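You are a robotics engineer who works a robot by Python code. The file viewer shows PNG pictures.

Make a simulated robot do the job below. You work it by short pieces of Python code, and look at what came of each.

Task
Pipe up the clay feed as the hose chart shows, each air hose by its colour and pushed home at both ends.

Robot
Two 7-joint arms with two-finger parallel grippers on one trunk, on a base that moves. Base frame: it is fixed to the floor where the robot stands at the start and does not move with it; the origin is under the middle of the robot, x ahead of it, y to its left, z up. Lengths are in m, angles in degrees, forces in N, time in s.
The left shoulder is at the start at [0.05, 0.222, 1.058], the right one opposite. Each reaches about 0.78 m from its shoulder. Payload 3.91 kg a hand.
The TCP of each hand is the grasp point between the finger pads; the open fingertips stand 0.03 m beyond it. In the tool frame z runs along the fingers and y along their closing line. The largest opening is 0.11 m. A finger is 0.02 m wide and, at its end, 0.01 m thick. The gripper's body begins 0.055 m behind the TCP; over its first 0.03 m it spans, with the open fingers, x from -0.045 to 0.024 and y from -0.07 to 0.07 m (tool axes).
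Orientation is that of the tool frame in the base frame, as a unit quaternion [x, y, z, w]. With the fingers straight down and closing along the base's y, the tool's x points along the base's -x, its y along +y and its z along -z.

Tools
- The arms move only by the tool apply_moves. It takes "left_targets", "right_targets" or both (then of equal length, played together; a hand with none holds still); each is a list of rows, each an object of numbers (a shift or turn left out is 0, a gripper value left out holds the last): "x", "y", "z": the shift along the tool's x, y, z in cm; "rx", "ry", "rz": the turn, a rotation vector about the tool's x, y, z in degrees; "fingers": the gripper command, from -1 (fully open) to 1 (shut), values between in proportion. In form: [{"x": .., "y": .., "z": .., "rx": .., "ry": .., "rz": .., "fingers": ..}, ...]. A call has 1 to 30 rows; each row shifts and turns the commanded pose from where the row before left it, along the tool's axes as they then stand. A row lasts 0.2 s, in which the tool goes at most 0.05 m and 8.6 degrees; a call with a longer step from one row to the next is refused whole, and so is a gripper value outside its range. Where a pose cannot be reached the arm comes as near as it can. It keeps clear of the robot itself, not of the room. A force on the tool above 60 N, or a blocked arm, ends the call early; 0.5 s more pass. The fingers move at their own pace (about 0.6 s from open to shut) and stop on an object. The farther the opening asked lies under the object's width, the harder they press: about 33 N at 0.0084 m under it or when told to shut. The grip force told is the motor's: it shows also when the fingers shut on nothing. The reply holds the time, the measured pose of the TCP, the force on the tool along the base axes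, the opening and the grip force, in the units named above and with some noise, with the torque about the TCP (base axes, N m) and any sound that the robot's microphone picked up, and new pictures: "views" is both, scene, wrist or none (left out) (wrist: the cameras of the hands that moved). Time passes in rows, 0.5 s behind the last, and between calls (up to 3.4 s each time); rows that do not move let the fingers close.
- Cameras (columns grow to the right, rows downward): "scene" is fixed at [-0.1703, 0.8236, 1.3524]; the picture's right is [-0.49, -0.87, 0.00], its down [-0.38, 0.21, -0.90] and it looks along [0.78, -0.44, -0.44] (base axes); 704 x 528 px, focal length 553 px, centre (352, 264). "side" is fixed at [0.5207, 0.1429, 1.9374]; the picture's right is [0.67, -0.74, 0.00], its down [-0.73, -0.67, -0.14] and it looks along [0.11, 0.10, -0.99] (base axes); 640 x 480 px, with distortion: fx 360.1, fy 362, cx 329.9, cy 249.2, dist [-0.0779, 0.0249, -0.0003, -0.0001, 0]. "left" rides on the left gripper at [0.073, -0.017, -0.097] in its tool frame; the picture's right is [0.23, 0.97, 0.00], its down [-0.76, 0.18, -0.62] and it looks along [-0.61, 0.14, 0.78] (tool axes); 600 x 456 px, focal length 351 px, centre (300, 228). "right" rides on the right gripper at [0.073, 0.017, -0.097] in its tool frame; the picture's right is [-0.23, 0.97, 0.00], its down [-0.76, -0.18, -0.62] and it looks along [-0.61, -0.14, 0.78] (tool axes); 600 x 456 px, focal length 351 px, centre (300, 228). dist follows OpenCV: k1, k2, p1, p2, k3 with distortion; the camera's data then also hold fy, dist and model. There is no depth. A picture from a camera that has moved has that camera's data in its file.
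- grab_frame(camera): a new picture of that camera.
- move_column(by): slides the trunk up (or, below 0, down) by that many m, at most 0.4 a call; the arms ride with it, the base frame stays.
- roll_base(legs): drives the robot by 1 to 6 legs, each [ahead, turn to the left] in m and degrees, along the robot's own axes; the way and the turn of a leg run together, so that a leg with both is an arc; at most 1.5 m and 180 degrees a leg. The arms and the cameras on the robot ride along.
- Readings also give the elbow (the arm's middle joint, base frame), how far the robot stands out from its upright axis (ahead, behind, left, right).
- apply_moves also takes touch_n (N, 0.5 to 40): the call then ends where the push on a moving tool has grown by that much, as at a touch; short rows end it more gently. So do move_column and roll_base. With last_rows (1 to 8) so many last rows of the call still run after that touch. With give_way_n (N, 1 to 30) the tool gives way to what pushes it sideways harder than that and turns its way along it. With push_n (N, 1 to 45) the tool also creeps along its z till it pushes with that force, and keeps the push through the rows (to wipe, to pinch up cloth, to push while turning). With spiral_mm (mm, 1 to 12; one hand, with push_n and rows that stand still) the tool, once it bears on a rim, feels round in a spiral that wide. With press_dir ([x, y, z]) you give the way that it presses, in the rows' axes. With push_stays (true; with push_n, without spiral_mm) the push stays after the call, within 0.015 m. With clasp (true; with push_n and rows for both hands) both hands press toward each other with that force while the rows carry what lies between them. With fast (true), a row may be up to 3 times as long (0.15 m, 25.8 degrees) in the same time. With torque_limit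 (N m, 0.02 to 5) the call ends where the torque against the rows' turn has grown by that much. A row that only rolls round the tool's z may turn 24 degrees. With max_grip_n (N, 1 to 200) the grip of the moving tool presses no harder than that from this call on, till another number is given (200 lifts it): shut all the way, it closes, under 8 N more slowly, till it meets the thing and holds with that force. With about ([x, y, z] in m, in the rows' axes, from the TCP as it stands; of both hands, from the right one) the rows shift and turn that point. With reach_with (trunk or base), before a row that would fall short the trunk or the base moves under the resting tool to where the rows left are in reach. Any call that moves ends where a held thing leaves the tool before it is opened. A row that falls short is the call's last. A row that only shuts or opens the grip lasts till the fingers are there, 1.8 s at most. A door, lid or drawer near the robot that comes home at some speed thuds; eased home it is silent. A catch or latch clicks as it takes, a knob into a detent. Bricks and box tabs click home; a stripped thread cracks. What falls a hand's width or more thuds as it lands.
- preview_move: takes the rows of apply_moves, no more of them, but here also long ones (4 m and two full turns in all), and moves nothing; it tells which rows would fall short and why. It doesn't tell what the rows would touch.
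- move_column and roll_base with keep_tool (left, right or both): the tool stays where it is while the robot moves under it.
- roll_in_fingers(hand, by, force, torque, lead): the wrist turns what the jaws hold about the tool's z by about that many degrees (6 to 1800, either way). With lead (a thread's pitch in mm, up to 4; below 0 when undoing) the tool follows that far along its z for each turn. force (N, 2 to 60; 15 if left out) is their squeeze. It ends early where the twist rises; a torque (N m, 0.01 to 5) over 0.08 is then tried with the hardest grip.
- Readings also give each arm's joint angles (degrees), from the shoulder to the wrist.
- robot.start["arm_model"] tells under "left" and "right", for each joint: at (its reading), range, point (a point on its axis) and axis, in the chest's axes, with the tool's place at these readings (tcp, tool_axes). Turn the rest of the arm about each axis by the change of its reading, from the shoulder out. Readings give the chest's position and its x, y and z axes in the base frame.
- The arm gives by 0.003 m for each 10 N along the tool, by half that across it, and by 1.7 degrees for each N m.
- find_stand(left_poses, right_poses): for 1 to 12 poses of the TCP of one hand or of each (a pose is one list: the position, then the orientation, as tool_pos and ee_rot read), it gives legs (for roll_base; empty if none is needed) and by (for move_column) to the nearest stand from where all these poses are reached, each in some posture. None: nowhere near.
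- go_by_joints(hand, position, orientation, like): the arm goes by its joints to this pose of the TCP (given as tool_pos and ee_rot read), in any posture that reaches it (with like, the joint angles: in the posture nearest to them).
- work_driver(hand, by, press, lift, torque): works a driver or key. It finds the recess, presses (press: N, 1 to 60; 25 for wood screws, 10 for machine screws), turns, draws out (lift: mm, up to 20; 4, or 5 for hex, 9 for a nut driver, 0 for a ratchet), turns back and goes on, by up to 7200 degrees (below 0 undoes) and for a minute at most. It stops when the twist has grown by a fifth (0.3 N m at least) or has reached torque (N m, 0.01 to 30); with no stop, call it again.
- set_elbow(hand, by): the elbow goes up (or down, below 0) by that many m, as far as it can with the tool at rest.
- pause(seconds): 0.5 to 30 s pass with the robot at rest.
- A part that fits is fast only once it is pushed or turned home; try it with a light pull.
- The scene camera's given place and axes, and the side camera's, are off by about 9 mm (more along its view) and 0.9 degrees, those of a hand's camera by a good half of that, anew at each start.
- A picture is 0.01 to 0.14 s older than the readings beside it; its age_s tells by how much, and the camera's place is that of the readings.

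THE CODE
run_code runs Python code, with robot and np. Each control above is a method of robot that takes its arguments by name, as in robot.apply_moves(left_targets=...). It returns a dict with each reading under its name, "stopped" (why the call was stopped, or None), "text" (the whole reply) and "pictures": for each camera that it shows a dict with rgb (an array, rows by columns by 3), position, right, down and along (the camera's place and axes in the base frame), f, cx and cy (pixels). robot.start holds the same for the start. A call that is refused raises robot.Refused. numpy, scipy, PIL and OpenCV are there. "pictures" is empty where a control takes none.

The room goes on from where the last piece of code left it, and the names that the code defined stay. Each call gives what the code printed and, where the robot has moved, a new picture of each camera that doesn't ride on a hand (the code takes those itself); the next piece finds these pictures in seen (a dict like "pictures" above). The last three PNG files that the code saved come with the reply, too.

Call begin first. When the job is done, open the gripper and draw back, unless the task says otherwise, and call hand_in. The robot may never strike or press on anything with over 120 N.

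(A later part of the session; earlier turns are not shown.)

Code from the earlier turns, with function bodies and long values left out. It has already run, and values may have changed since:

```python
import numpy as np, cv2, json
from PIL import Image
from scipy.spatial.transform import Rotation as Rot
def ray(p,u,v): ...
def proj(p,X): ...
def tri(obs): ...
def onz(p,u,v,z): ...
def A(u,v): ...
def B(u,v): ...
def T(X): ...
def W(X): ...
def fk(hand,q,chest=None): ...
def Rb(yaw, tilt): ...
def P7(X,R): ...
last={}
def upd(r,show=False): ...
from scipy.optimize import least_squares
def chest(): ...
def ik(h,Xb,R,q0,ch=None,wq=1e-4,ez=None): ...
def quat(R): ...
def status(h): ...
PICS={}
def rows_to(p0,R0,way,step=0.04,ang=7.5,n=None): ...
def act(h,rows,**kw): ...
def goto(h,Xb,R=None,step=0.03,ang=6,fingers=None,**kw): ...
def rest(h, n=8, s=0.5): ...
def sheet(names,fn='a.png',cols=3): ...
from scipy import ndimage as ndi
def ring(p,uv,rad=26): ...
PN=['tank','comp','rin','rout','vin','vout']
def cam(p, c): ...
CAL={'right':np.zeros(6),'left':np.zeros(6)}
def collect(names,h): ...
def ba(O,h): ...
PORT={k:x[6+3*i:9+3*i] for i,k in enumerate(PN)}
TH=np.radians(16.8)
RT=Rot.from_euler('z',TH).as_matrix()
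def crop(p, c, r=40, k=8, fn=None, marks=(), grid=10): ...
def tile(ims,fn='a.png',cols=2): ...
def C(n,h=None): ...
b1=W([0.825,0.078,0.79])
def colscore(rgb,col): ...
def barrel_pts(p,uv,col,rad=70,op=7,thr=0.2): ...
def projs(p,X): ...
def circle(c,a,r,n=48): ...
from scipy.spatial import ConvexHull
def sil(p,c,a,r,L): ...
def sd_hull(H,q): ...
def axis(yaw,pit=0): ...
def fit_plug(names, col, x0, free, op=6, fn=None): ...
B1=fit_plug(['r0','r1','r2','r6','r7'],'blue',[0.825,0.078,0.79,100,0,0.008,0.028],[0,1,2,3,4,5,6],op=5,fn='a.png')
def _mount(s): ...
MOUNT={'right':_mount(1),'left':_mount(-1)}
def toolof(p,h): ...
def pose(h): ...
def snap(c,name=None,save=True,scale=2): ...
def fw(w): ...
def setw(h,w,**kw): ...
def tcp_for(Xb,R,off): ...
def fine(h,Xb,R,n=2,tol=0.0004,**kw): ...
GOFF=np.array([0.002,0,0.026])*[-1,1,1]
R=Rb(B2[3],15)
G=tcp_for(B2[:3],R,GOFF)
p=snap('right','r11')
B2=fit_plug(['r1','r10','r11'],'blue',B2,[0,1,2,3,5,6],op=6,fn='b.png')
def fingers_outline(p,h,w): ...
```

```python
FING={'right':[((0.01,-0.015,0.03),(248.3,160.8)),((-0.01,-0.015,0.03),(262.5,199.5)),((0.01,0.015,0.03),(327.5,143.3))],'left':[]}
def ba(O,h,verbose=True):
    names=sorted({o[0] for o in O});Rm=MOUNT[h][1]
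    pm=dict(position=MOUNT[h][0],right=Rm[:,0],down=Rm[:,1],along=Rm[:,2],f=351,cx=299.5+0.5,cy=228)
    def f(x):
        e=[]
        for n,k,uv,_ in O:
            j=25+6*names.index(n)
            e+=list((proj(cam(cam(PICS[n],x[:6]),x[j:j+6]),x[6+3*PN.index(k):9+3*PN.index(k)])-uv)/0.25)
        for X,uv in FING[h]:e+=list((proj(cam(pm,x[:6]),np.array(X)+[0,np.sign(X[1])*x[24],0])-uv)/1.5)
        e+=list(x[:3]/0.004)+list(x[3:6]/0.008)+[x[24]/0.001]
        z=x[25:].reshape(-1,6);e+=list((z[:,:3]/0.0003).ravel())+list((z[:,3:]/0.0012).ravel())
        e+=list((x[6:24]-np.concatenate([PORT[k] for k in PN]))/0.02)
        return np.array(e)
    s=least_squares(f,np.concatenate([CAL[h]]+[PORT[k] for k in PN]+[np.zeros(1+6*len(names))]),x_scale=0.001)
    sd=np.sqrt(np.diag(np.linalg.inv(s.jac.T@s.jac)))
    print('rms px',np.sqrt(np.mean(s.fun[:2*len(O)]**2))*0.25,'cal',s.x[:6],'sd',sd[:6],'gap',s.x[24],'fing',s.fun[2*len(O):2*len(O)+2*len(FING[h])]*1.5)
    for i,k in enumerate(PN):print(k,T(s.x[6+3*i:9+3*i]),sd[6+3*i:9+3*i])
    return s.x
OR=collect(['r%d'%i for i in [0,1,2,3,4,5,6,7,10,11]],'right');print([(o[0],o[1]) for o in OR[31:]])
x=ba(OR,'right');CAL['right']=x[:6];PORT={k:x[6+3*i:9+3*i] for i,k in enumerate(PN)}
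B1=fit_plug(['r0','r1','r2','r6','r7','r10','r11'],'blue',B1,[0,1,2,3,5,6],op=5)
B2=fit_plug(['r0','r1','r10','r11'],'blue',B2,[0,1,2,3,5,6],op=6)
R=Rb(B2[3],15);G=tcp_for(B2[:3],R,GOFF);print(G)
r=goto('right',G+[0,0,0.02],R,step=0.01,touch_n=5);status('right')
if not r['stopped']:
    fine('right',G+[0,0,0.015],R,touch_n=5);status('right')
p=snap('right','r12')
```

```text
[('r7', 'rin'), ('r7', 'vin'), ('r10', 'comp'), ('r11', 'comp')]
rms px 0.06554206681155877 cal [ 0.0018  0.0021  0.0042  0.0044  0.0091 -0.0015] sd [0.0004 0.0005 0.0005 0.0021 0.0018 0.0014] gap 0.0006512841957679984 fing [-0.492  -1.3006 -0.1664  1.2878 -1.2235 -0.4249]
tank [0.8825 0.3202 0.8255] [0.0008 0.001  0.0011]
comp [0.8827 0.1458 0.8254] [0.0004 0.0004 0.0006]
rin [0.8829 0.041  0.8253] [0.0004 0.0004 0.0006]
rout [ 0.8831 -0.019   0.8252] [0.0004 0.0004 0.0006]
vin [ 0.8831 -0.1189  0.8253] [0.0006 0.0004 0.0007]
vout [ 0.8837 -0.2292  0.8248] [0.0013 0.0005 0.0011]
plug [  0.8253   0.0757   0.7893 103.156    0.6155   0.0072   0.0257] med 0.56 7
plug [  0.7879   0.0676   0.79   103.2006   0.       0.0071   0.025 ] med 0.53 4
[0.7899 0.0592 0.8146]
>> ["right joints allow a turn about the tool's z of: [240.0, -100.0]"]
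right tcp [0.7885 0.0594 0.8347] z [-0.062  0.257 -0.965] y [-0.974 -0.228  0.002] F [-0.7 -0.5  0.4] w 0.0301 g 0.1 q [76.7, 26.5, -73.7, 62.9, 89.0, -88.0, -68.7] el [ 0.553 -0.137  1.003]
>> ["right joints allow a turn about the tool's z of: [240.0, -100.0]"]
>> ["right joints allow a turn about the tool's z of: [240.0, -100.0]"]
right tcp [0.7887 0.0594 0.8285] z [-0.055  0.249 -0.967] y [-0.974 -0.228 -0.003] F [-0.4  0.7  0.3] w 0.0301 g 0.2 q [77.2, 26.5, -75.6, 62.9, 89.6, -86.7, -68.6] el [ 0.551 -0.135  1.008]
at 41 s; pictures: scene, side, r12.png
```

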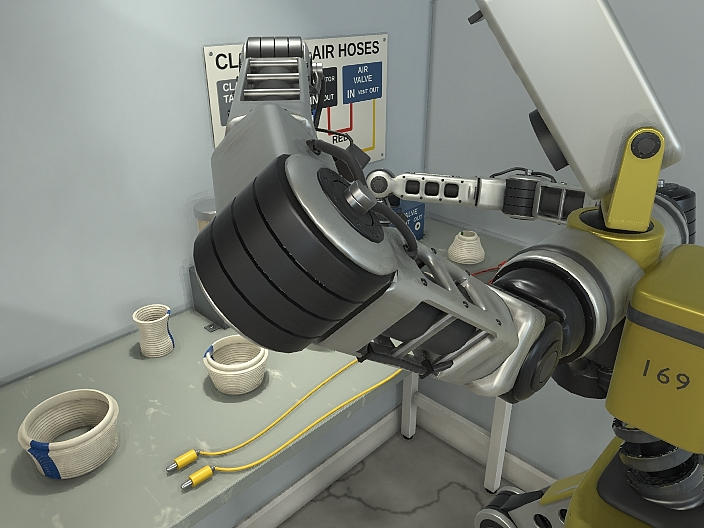

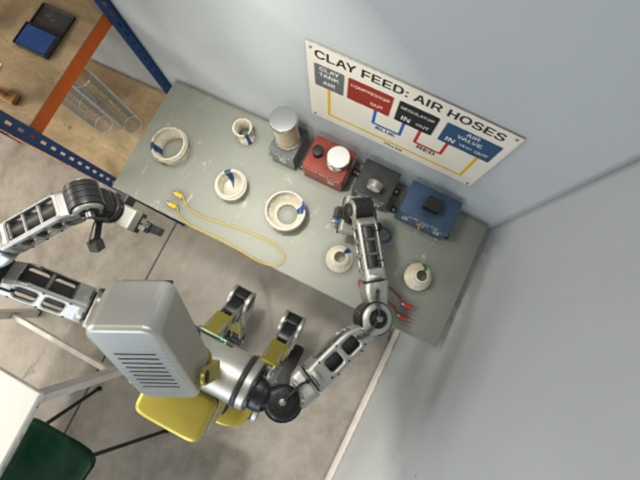

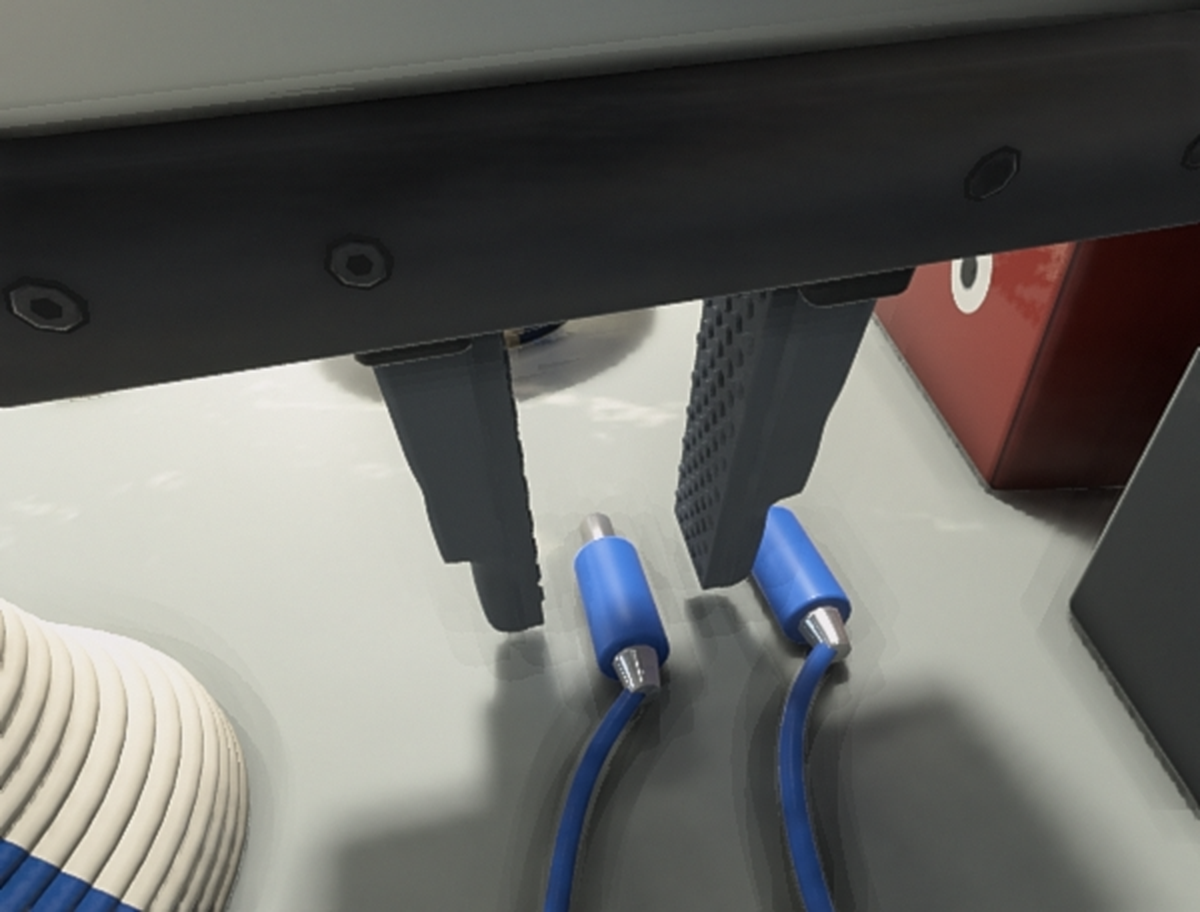

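```python
def act(h,rows,**kw):
    r=robot.apply_moves(**{h+'_targets':rows},**kw);upd(r)
    extra=[l for l in r['text'].split('\n') if not any(l.startswith(s) for s in('clock','left_','right_','trunk travel','robot x','stands','chest')) and 'joints allow' not in l]
    if extra:print('>>',extra)
    return r
def shift(h,d,step=0.03,tail=0,**kw):
    # straight shift d (bench frame), no turn
    p,R=pose(h);d=R.T@W(d);n=max(1,int(np.ceil(np.linalg.norm(d)/step-1e-6)))
    rows=[dict(zip('xyz',map(float,d/n*100))) for i in range(n)]+[{'x':0.0} for i in range(tail)]
    return act(h,rows,**kw)
r=goto('right',G+[0,0,-0.006],R,step=0.0012,touch_n=3);status('right')
```

```text
right tcp [0.7909 0.0602 0.812 ] z [-0.06   0.255 -0.965] y [-0.973 -0.23  -0.   ] F [ 0.4 -0.5  1. ] w 0.03 g 0.1 q [75.4, 25.7, -75.6, 61.1, 89.0, -85.2, -70.1] el [ 0.55  -0.131  0.998]
at 44 s; pictures: scene, side
```

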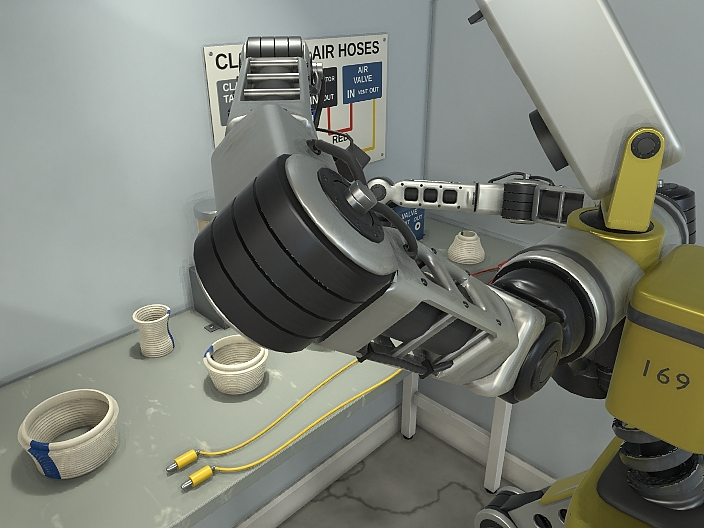

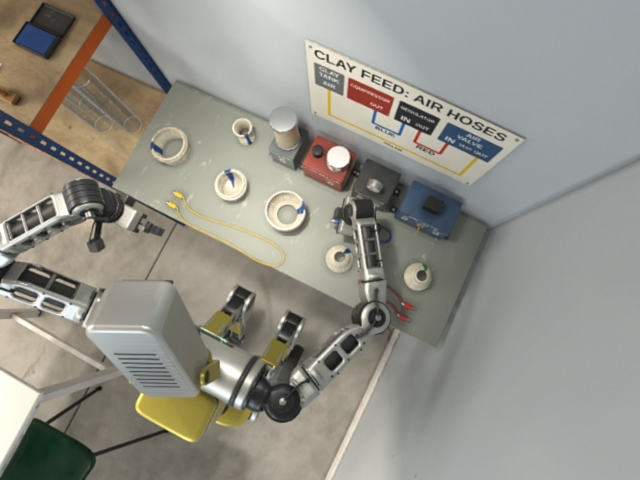

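```python
upd(robot.pause(seconds=1));status('right')
r=shift('right',[0,0,-0.002],step=0.0005,tail=3,touch_n=3);status('right')
p=snap('right','r13')
```

```text
right tcp [0.7909 0.0602 0.812 ] z [-0.06   0.255 -0.965] y [-0.973 -0.23  -0.001] F [0.7 0.6 2.4] w 0.03 g 0.0 q [75.4, 25.7, -75.6, 61.1, 89.0, -85.2, -70.1] el [ 0.55  -0.131  0.998]
STOPPED: stopped in row 4 (right hand): the force on the tool changed by as much as was asked; the commanded pose now lies on the row's line, as far along as the tool got
>> ["stopped in row 4 (right hand): the force on the tool changed by as much as was asked; the commanded pose now lies on the row's line, as far along as the tool got"]
right tcp [0.791  0.0602 0.8119] z [-0.06   0.255 -0.965] y [-0.973 -0.23   0.   ] F [0.4 0.5 0.5] w 0.03 g 0.2 q [75.4, 25.7, -75.5, 61.1, 89.0, -85.3, -70.1] el [ 0.552 -0.129  0.999]
at 47 s; pictures: scene, side, r13.png
```

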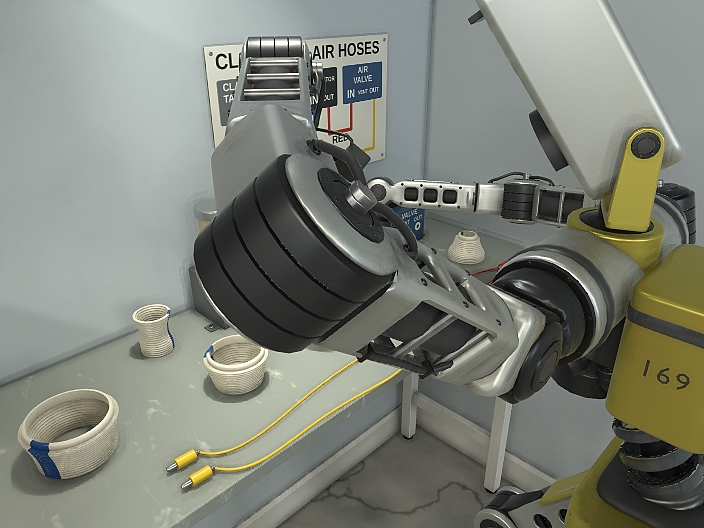

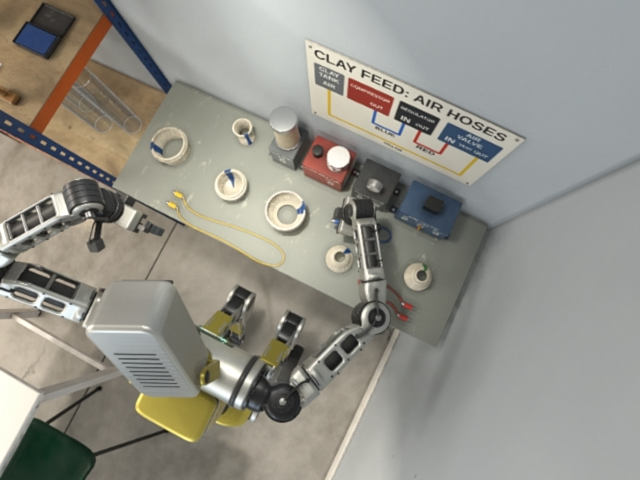

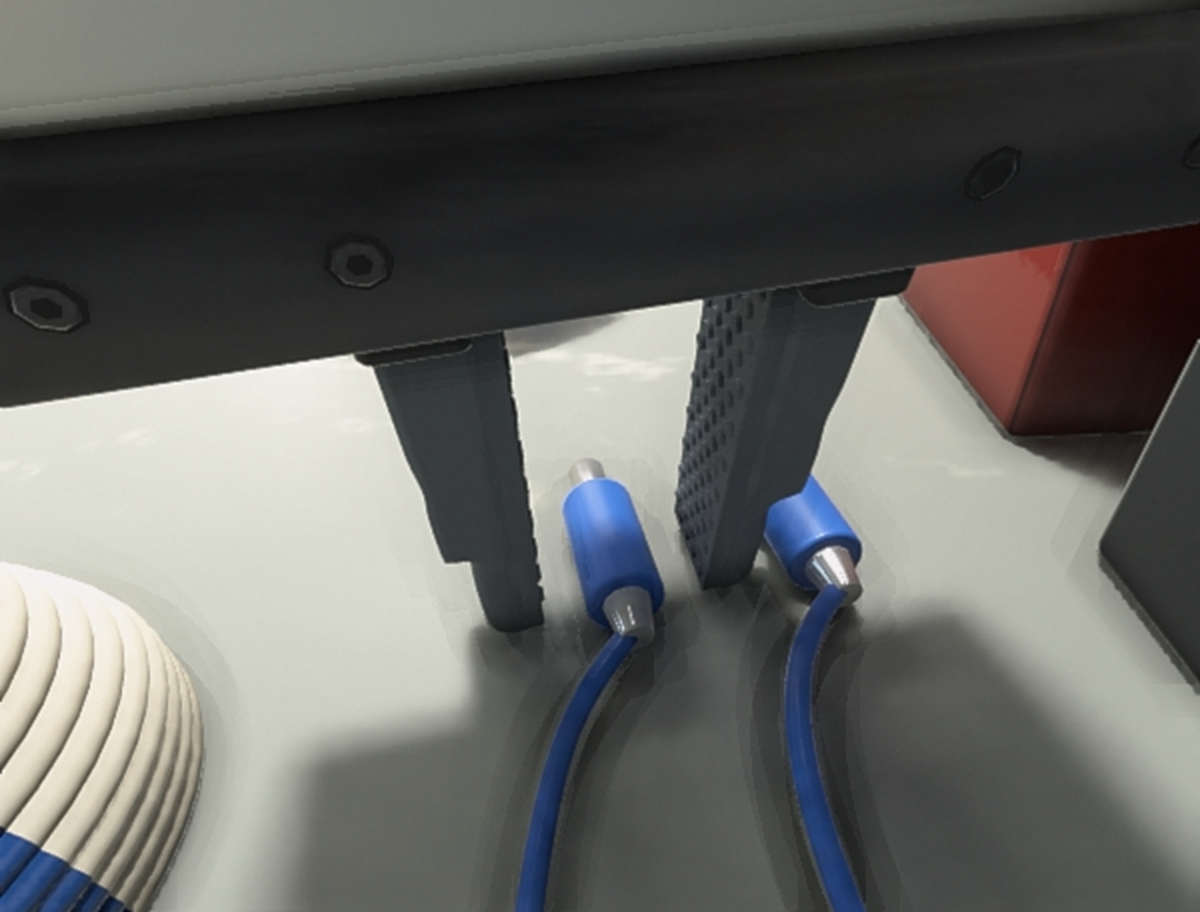

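```python
def intool(x,n,h):
    t,R=PICS[n]['tool'];c=R.T@(W(x[:3])-t);a=R.T@axis(x[3],x[4]);print('in tool',c,a,'tilt',np.degrees(np.arcsin(a[2])).round(1));return c,a
B2=fit_plug(['r1','r10','r11','r12','r13'],'blue',B2,[0,1,2,3,5,6],op=7,fn='b.png');intool(B2,'r13','right')
shift('right',[-0.0008,0,0.0008]);status('right')
setw('right',0.019);status('right')
act('right',[{'fingers':1.0}]);status('right')
snap('right','r14',save=False)
shift('right',[0,0,0.04],step=0.01);status('right')
p=snap('right','r15')
```

```text
plug [  0.7878   0.0702   0.7865 102.4966   0.       0.0073   0.0234] med 1.1 5
in tool [-0.0035  0.0008  0.0273] [-0.965  -0.0139  0.2619] tilt 15.2
right tcp [0.7897 0.0606 0.8121] z [-0.061  0.255 -0.965] y [-0.973 -0.229  0.001] F [-0.3 -0.2  0.7] w 0.0301 g 0.0 q [75.4, 25.8, -75.5, 61.4, 89.0, -85.3, -69.8] el [ 0.55  -0.129  0.999]
right tcp [0.7897 0.0605 0.8123] z [-0.061  0.255 -0.965] y [-0.973 -0.229  0.001] F [-0.3  0.1  0.5] w 0.0188 g 0.1 q [75.4, 25.8, -75.5, 61.4, 89.0, -85.3, -69.7] el [ 0.55  -0.129  0.999]
right tcp [0.7897 0.0605 0.8122] z [-0.061  0.255 -0.965] y [-0.973 -0.229  0.001] F [-0.  -1.5  0.7] w 0.0135 g 33.2 q [75.4, 25.8, -75.5, 61.4, 89.0, -85.3, -69.7] el [ 0.55  -0.129  0.999]
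right tcp [0.7901 0.0591 0.8517] z [-0.06   0.256 -0.965] y [-0.974 -0.227  0.001] F [ 0.5 -0.4 -0.4] w 0.0135 g 33.0 q [78.7, 26.4, -73.7, 62.9, 90.0, -89.5, -68.1] el [ 0.555 -0.136  1.014]
at 50 s; pictures: scene, side, b.png, r15.png
```

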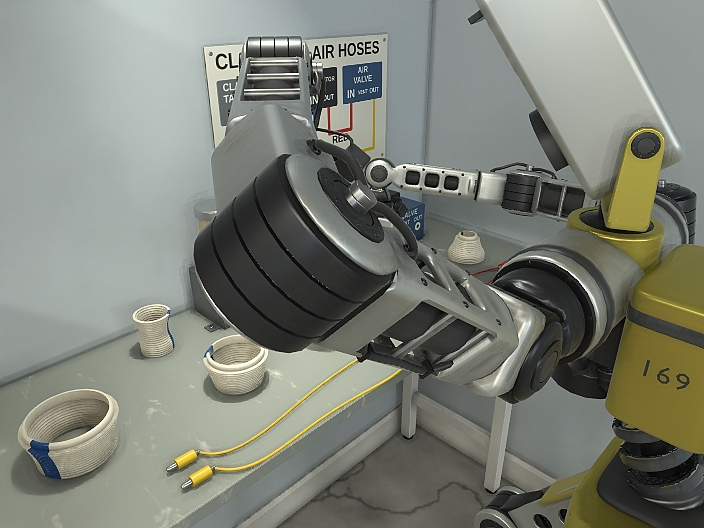

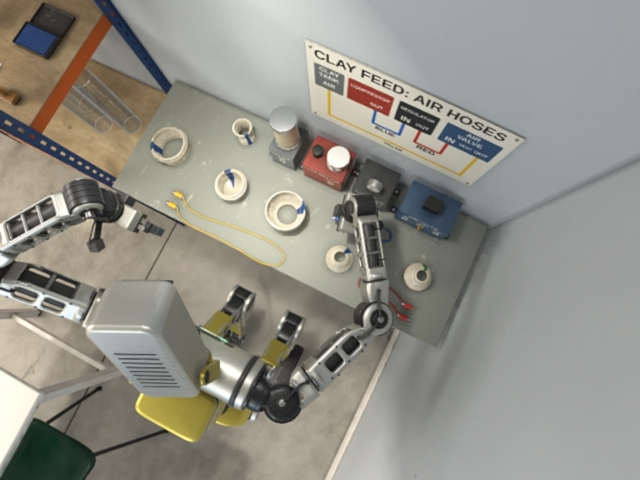

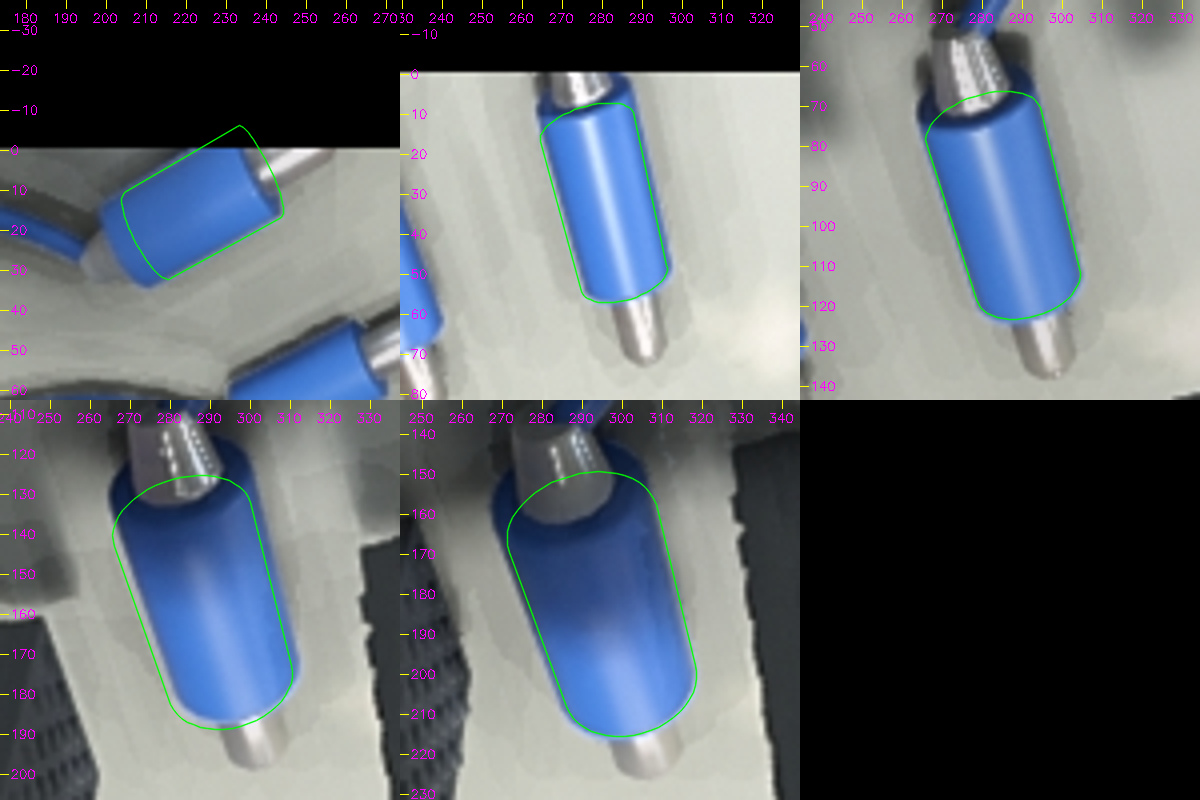

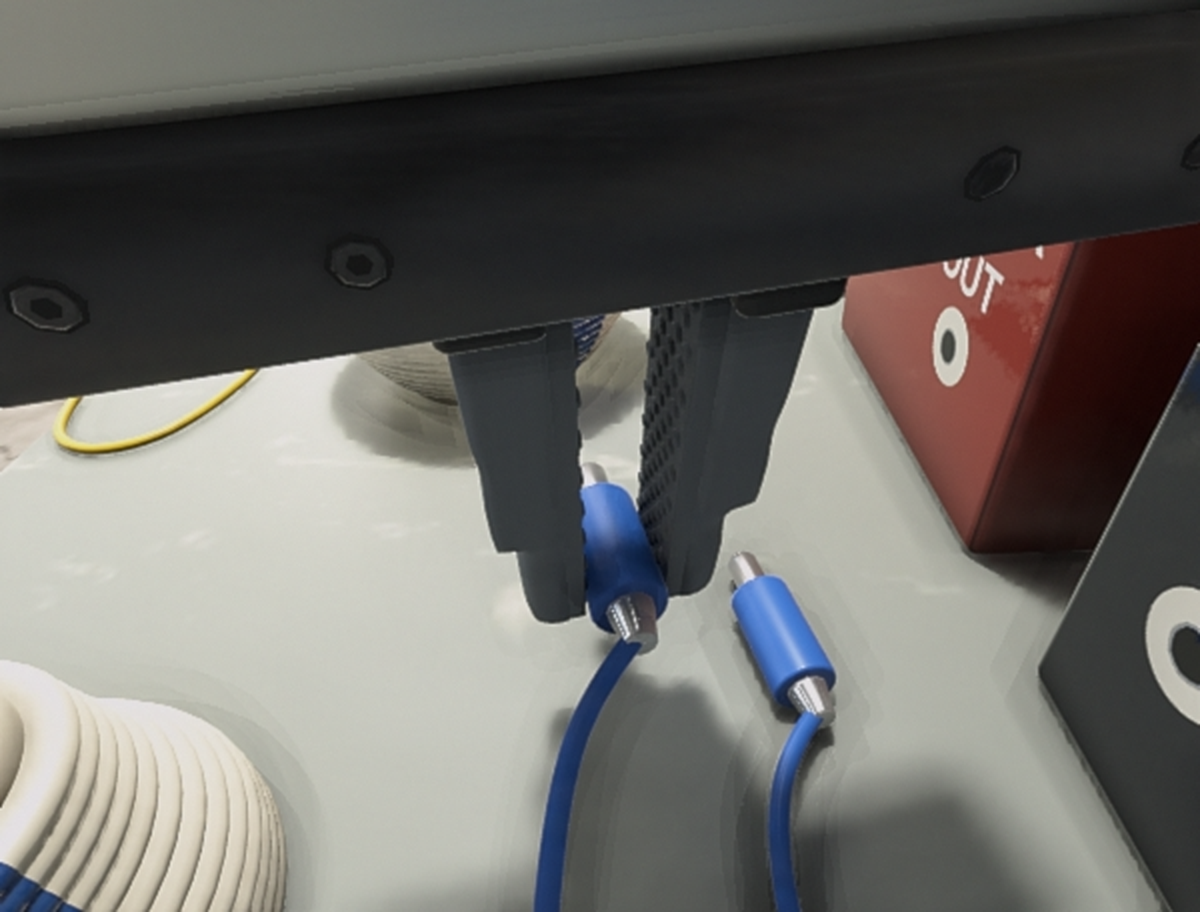

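```python
COLV={'blue':np.array([-1,0,1.]),'red':np.array([1.,-1,0]),'yellow':np.array([.5,.5,-1])}
def edge_obs(p,c,a,r,L,col,w):
    q,H=sil(p,c,a,r,L);V=q[H.vertices];V=np.vstack([V,V[:1]]);s=np.r_[0,np.cumsum(np.linalg.norm(np.diff(V,axis=0),axis=1))]
    t=np.arange(0,s[-1],1.5);P=np.c_[np.interp(t,s,V[:,0]),np.interp(t,s,V[:,1])]
    N=H.equations[(P@H.equations[:,:2].T+H.equations[:,2]).argmax(1),:2]
    ch=p['rgb'].astype(float)@COLV[col];cs=colscore(p['rgb'],col);ks=np.arange(-w,w+.01,.25);out=[]
    for x,n in zip(P,N):
        if not(w+1<x[0]<598-w and w+1<x[1]<454-w):continue
        S=x+np.outer(ks,n);v=ndi.map_coordinates(ch,S.T[::-1],order=1);u=ndi.map_coordinates(cs,S.T[::-1],order=1)
        if u[:6].mean()<0.2 or u[-3:].mean()>0.15:continue
        hi=v[:8].mean();lo=v[-3:].mean();j=np.where(v>(hi+lo)/2)[0]
        if len(j)==0 or j[-1]>=len(ks)-1:continue
        j=j[-1];k=ks[j]+.25*(v[j]-(hi+lo)/2)/(v[j]-v[j+1]);out.append(x+k*n)
    return np.array(out).reshape(-1,2)
def refine(cams,col,x0,free,model,fn=None,prior=None):
    x=np.array(x0,float);sc=np.array([.001,.001,.001,1,1,.001,.001])
    for w in(7,5,4,3.5):
        obs=[(p,edge_obs(p,*model(x),x[5],x[6],col,w)) for p in cams]
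        def full(y):z=x.copy();z[free]=y*sc[free];return z
        def f(y):
            z=full(y);e=[sd_hull(sil(p,*model(z),z[5],z[6])[1],q) for p,q in obs if len(q)]
            if prior is not None:e.append(((z-x0)/prior)[free])
            return np.concatenate(e)
        s=least_squares(f,x[free]/sc[free],loss='soft_l1',f_scale=0.5);x=full(s.x)
    print('plug',x,'med',np.median(abs(s.fun)).round(2),[len(q) for p,q in obs])
    if fn:
        ims=[]
        for p,q in obs:
            qq,H=sil(p,*model(x),x[5],x[6]);c,a=model(x);q2,H2=sil(p,c+a*0.0205,a,0.004,0.014)
            ims.append(crop(p,qq.mean(0),55,4,marks=[qq[list(H.vertices)+[H.vertices[0]]],q2[list(H2.vertices)+[H2.vertices[0]]]]))
        tile(ims,fn,min(3,len(ims)))
    return x
mb=lambda x:(W(x[:3]),axis(x[3],x[4]))
x0=[0.7879,0.0676,0.789,103,0,0.0075,0.027]
B2=refine([C(n) for n in['r0','r1','r10','r11','r12','r13']],'blue',x0,[0,1,2,3,5,6],mb,'a.png');intool(B2,'r13','right')
B1=refine([C(n) for n in['r0','r1','r2','r6','r7','r10','r11']],'blue',[0.8253,0.0757,0.789,103,0,0.0075,0.027],[0,1,2,3,4,5,6],mb)
tile([crop(n,(295,185),55,5) for n in['r13','r14','r15']],'b.png',3)
```

```text
plug [  0.7881   0.0677   0.7873 102.3077   0.       0.0072   0.0273] med 0.71 [58, 63, 83, 97, 107, 113]
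in tool [-0.0013  0.0011  0.0259] [-0.9649 -0.0172  0.2619] tilt 15.2
plug [  0.8252   0.0758   0.7897 103.1055   1.0334   0.0071   0.0252] med 0.43 [51, 69, 80, 69, 93, 86, 91]
at 50 s; pictures: a.png, b.png
```

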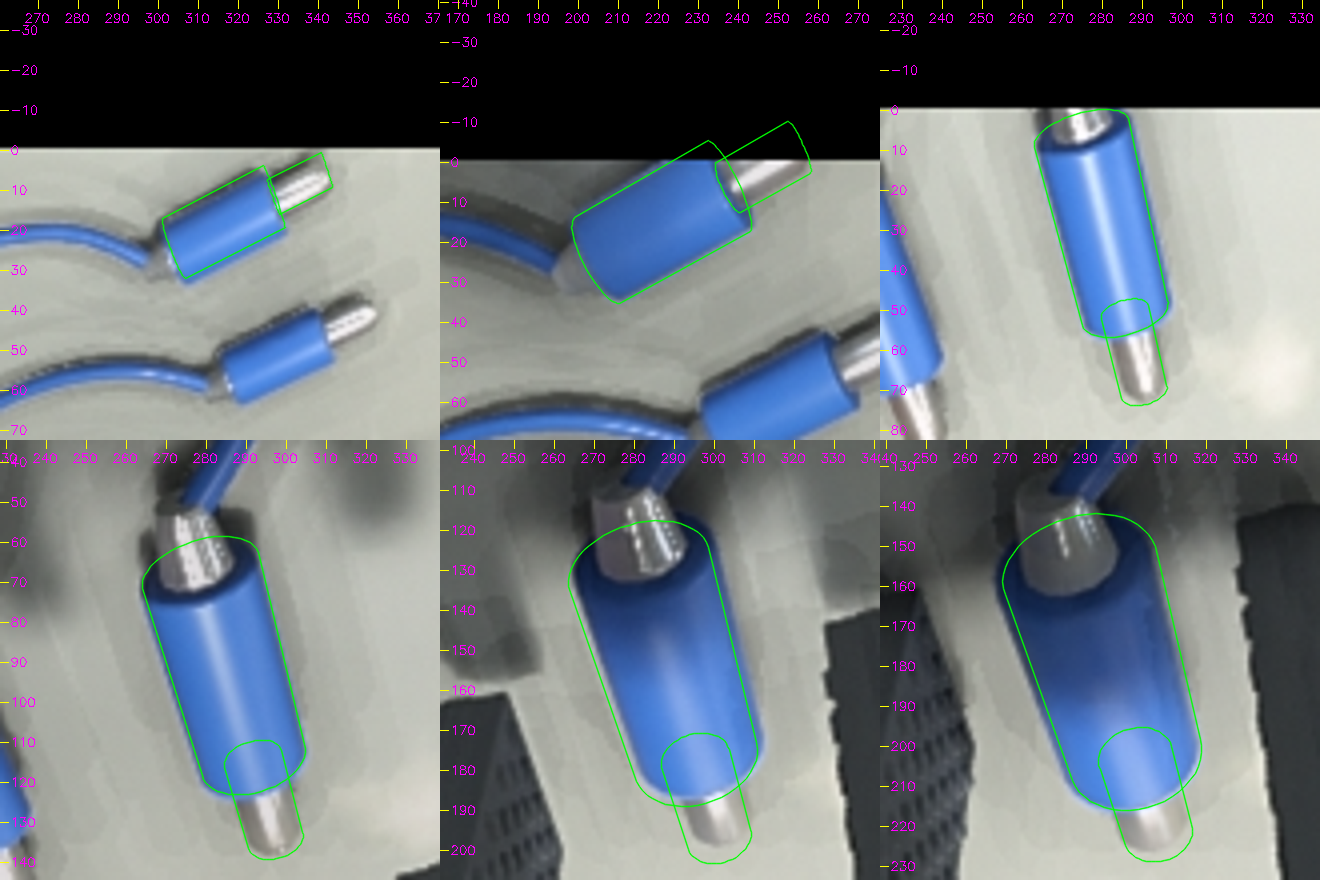

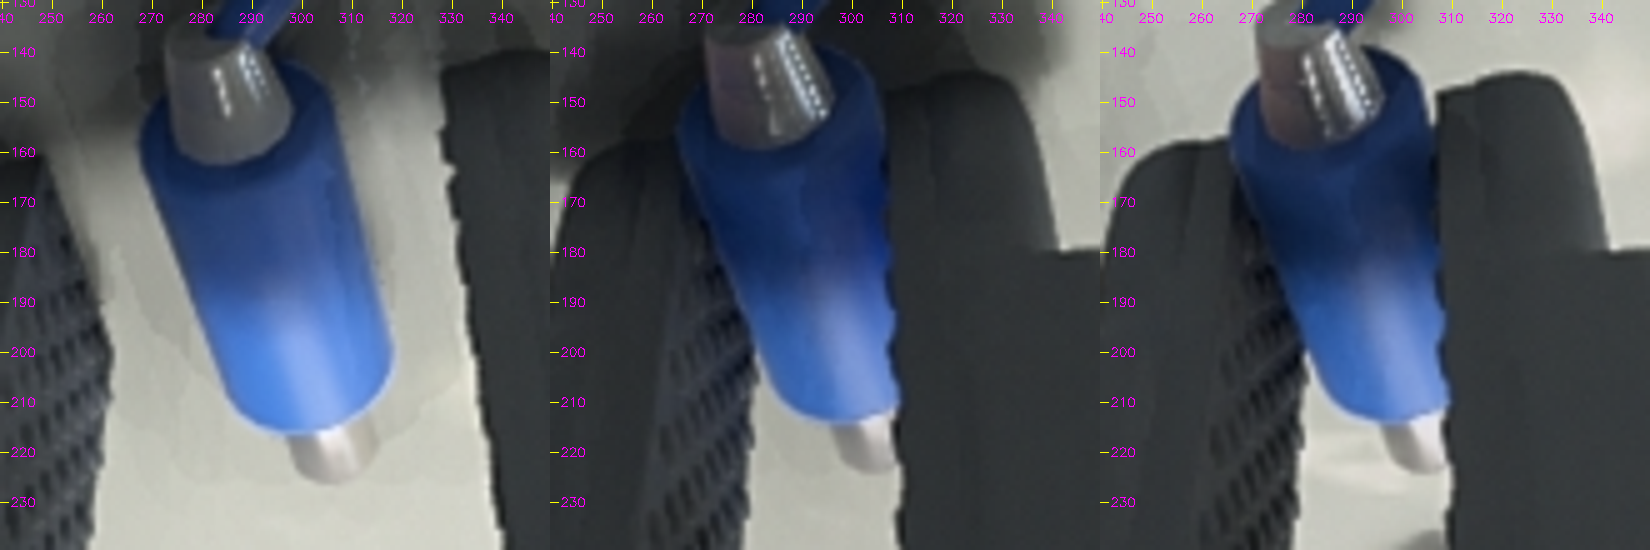

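```python
HC=np.array([-0.0007,0.0003,0.0262]);HA=np.array([-0.9659,0,0.2588])
def hose_len(p,uvs,z=0.783):
    X=np.array([T(onz(p,u,v,z)) for u,v in uvs]);return np.linalg.norm(np.diff(X,axis=0),axis=1).sum(),X
uv=[(600-u/2,456-v/2) for u,v in[(575,796),(620,802),(670,790),(720,762),(770,735),(820,724),(855,738),(866,765),(845,795),(790,830),(730,856),(670,870),(630,868),(605,857)]]
print(hose_len(C('r0'),uv))
goto('right',[0.79,0.04,0.95],Rb(70,15),step=0.015,ang=4)
goto('right',[0.795,0.03,1.03],Rb(0,15),step=0.015,ang=5);status('right')
upd(robot.move_column(by=0.12));status('right');status('left');print(last['chest position'],last['trunk travel left (down, up)'])
p=snap('right','r16')
```

```text
(np.float64(0.35682179206582215), array([[ 0.8327,  0.0559,  0.783 ],
       [ 0.8222,  0.0323,  0.783 ],
       [ 0.8215,  0.0037,  0.783 ],
       [ 0.8304, -0.0291,  0.783 ],
       [ 0.8392, -0.0637,  0.783 ],
       [ 0.838 , -0.095 ,  0.783 ],
       [ 0.8235, -0.1094,  0.783 ],
       [ 0.8059, -0.1061,  0.783 ],
       [ 0.7926, -0.086 ,  0.783 ],
       [ 0.7825, -0.0494,  0.783 ],
       [ 0.778 , -0.0146,  0.783 ],
       [ 0.7794,  0.0168,  0.783 ],
       [ 0.7857,  0.036 ,  0.783 ],
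       [ 0.7946,  0.0471,  0.783 ]]))
right tcp [0.7939 0.0296 1.029 ] z [ 0.257  0.005 -0.966] y [-0.002  1.     0.005] F [ 0.  -0.3  0.5] w 0.0135 g 32.9 q [97.1, 29.5, -71.9, 74.8, 79.7, -101.7, 43.4] el [ 0.55  -0.149  1.102]
right tcp [0.7948 0.0302 1.1497] z [ 0.256  0.005 -0.967] y [-0.002  1.     0.005] F [ 0.3  1.  -0.3] w 0.0135 g 32.8 q [97.1, 29.5, -72.2, 74.9, 79.9, -101.5, 43.3] el [ 0.55  -0.15   1.224]
left tcp [0.5072 0.4948 1.2274] z [-0.001 -0.001 -1.   ] y [-0.002  1.    -0.001] F [-0.2 -0.   0. ] w 0.1102 g 0.0 q [4.7, 123.3, 29.6, 118.7, -43.9, 99.2, -139.6] el [0.284 0.668 1.353]
[0.1641, 0.2599, 1.1837] [-0.425, 0.057]
at 58 s; pictures: scene, side, r16.png
```

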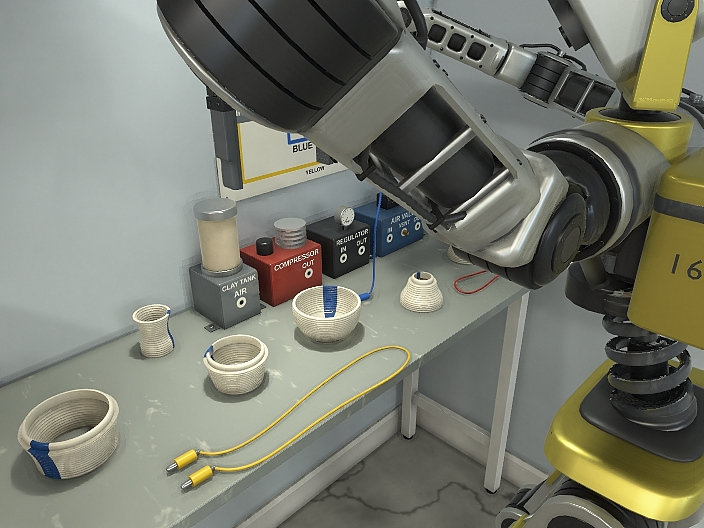

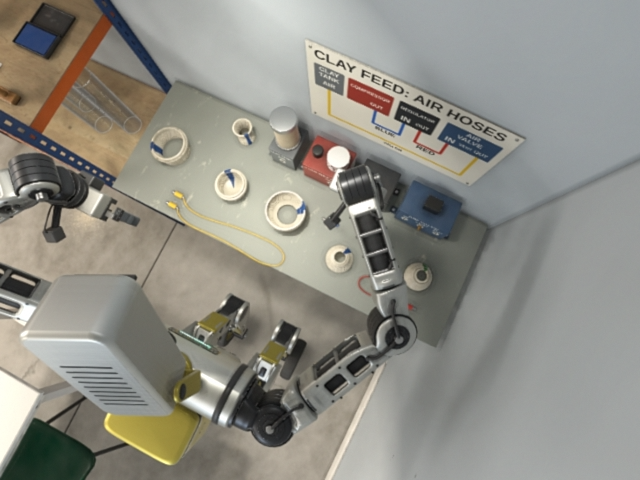

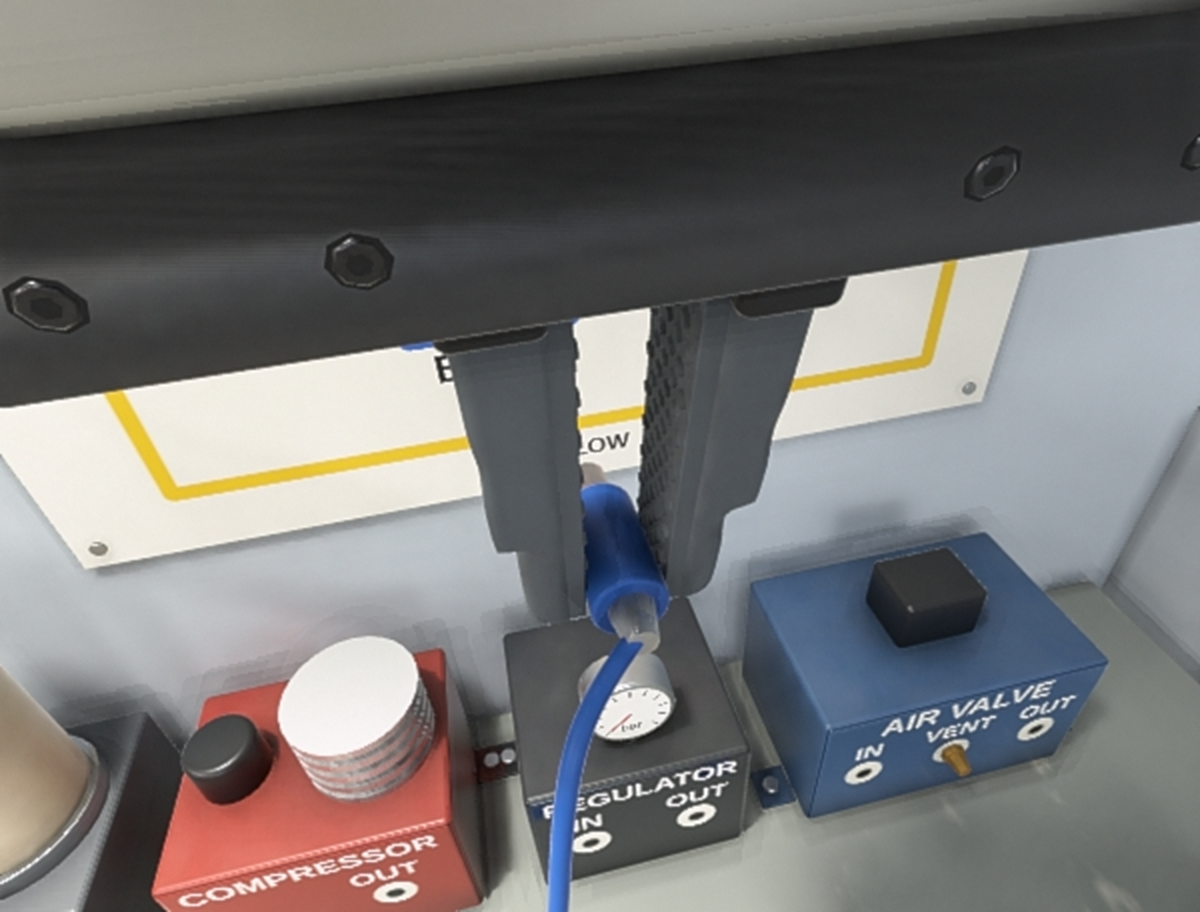

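```python
tile([crop(seen['scene'],(370,270),60,5),crop(seen['side'],(340,225),50,6)],'a.png')
print(T(onz(seen['scene'],365,296,0.781)))
```

```text
[0.7608 0.0879 0.781 ]
at 58 s; pictures: a.png
```

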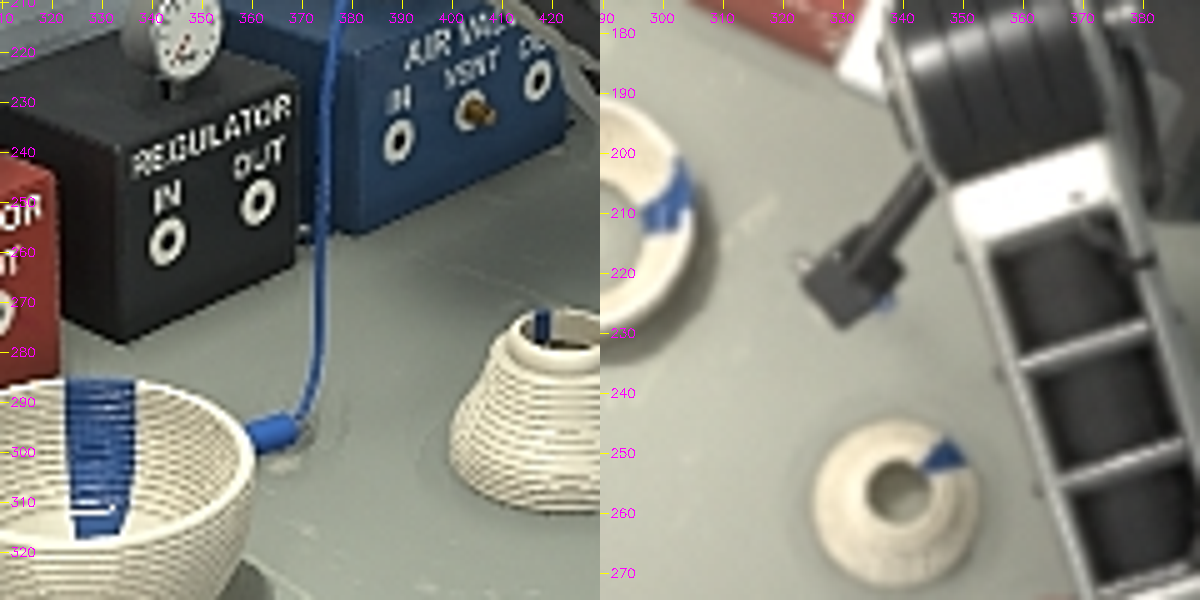

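```python
goto('right',[0.795,-0.01,1.135],Rb(0,15),step=0.01)
upd(robot.move_column(by=-0.06))
goto('right',[0.80,-0.06,1.04],Rb(0,15),step=0.012)
upd(robot.move_column(by=-0.06))
goto('right',[0.81,-0.05,0.93],Rb(0,15),step=0.012);status('right')
snap('right','r17')
```

```text
right tcp [ 0.8098 -0.0498  0.9297] z [ 0.255  0.006 -0.967] y [-0.004  1.     0.005] F [ 0.4  0.5 -0.4] w 0.0135 g 32.7 q [86.1, 40.5, -73.7, 77.3, 75.6, -90.5, 34.7] el [ 0.519 -0.197  1.051]
at 67 s; pictures: scene, side, r17.png
```

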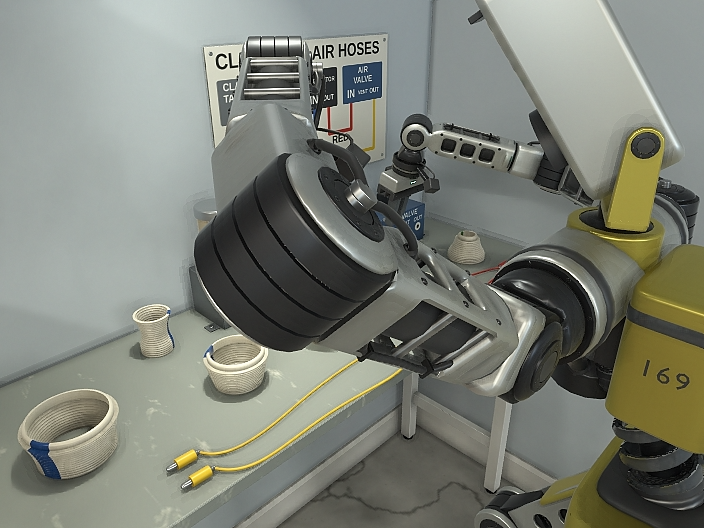

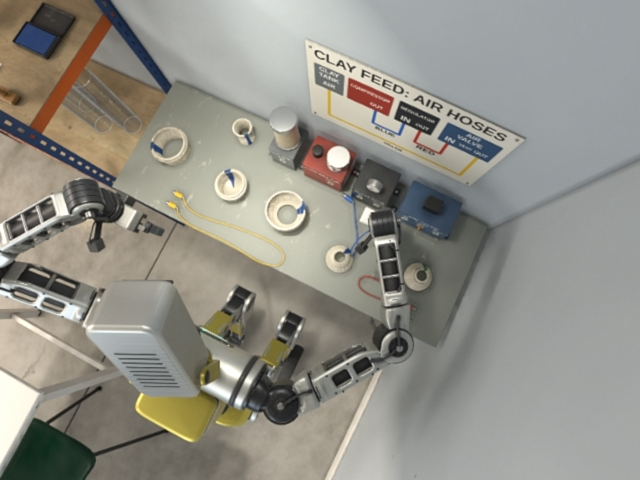

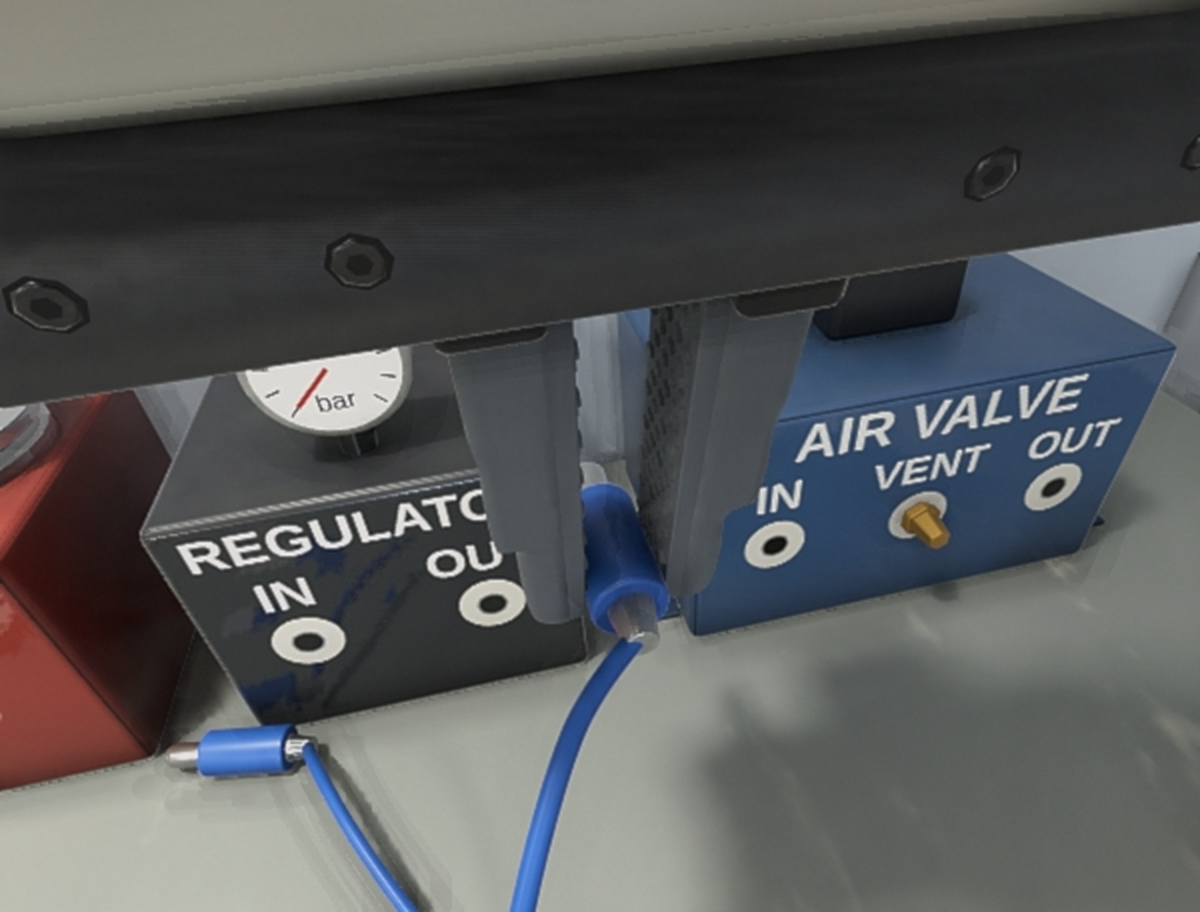

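```python
X=[0.62,0.46,1.08];R=Rb(-20,15)
q,e,a,el=ik('left',X,R,[86,40,-80,90,80,-90,40],ez=1.08);print(q,e,a,el)
r=upd(robot.go_by_joints(hand='left',position=list(map(float,W(X))),orientation=quat(R),like=list(map(float,q))));status('left')
goto('left',[0.68,0.27,1.03],Rb(-60,15));status('left')
snap('left','l0')
```

```text
[  93.6147   57.972   -51.7337  112.3956   99.6145 -115.       36.24  ] 4.617848432736308e-06 0.0060445305489626915 [0.4506 0.668  1.0857]
left tcp [0.6182 0.4586 1.0803] z [ 0.246 -0.089 -0.965] y [0.341 0.94  0.   ] F [-0.2 -0.   0.3] w 0.1102 g 0.1 q [98.7, 59.9, -58.3, 112.7, 101.5, -111.6, 35.9] el [0.44  0.673 1.096]
left tcp [0.6794 0.269  1.0296] z [ 0.13  -0.223 -0.966] y [0.868 0.496 0.003] F [-0.1 -0.5 -0.4] w 0.1102 g 0.2 q [97.0, 29.7, -71.0, 96.9, 96.8, -96.7, 9.0] el [0.544 0.557 1.102]
at 74 s; pictures: scene, side, l0.png
```

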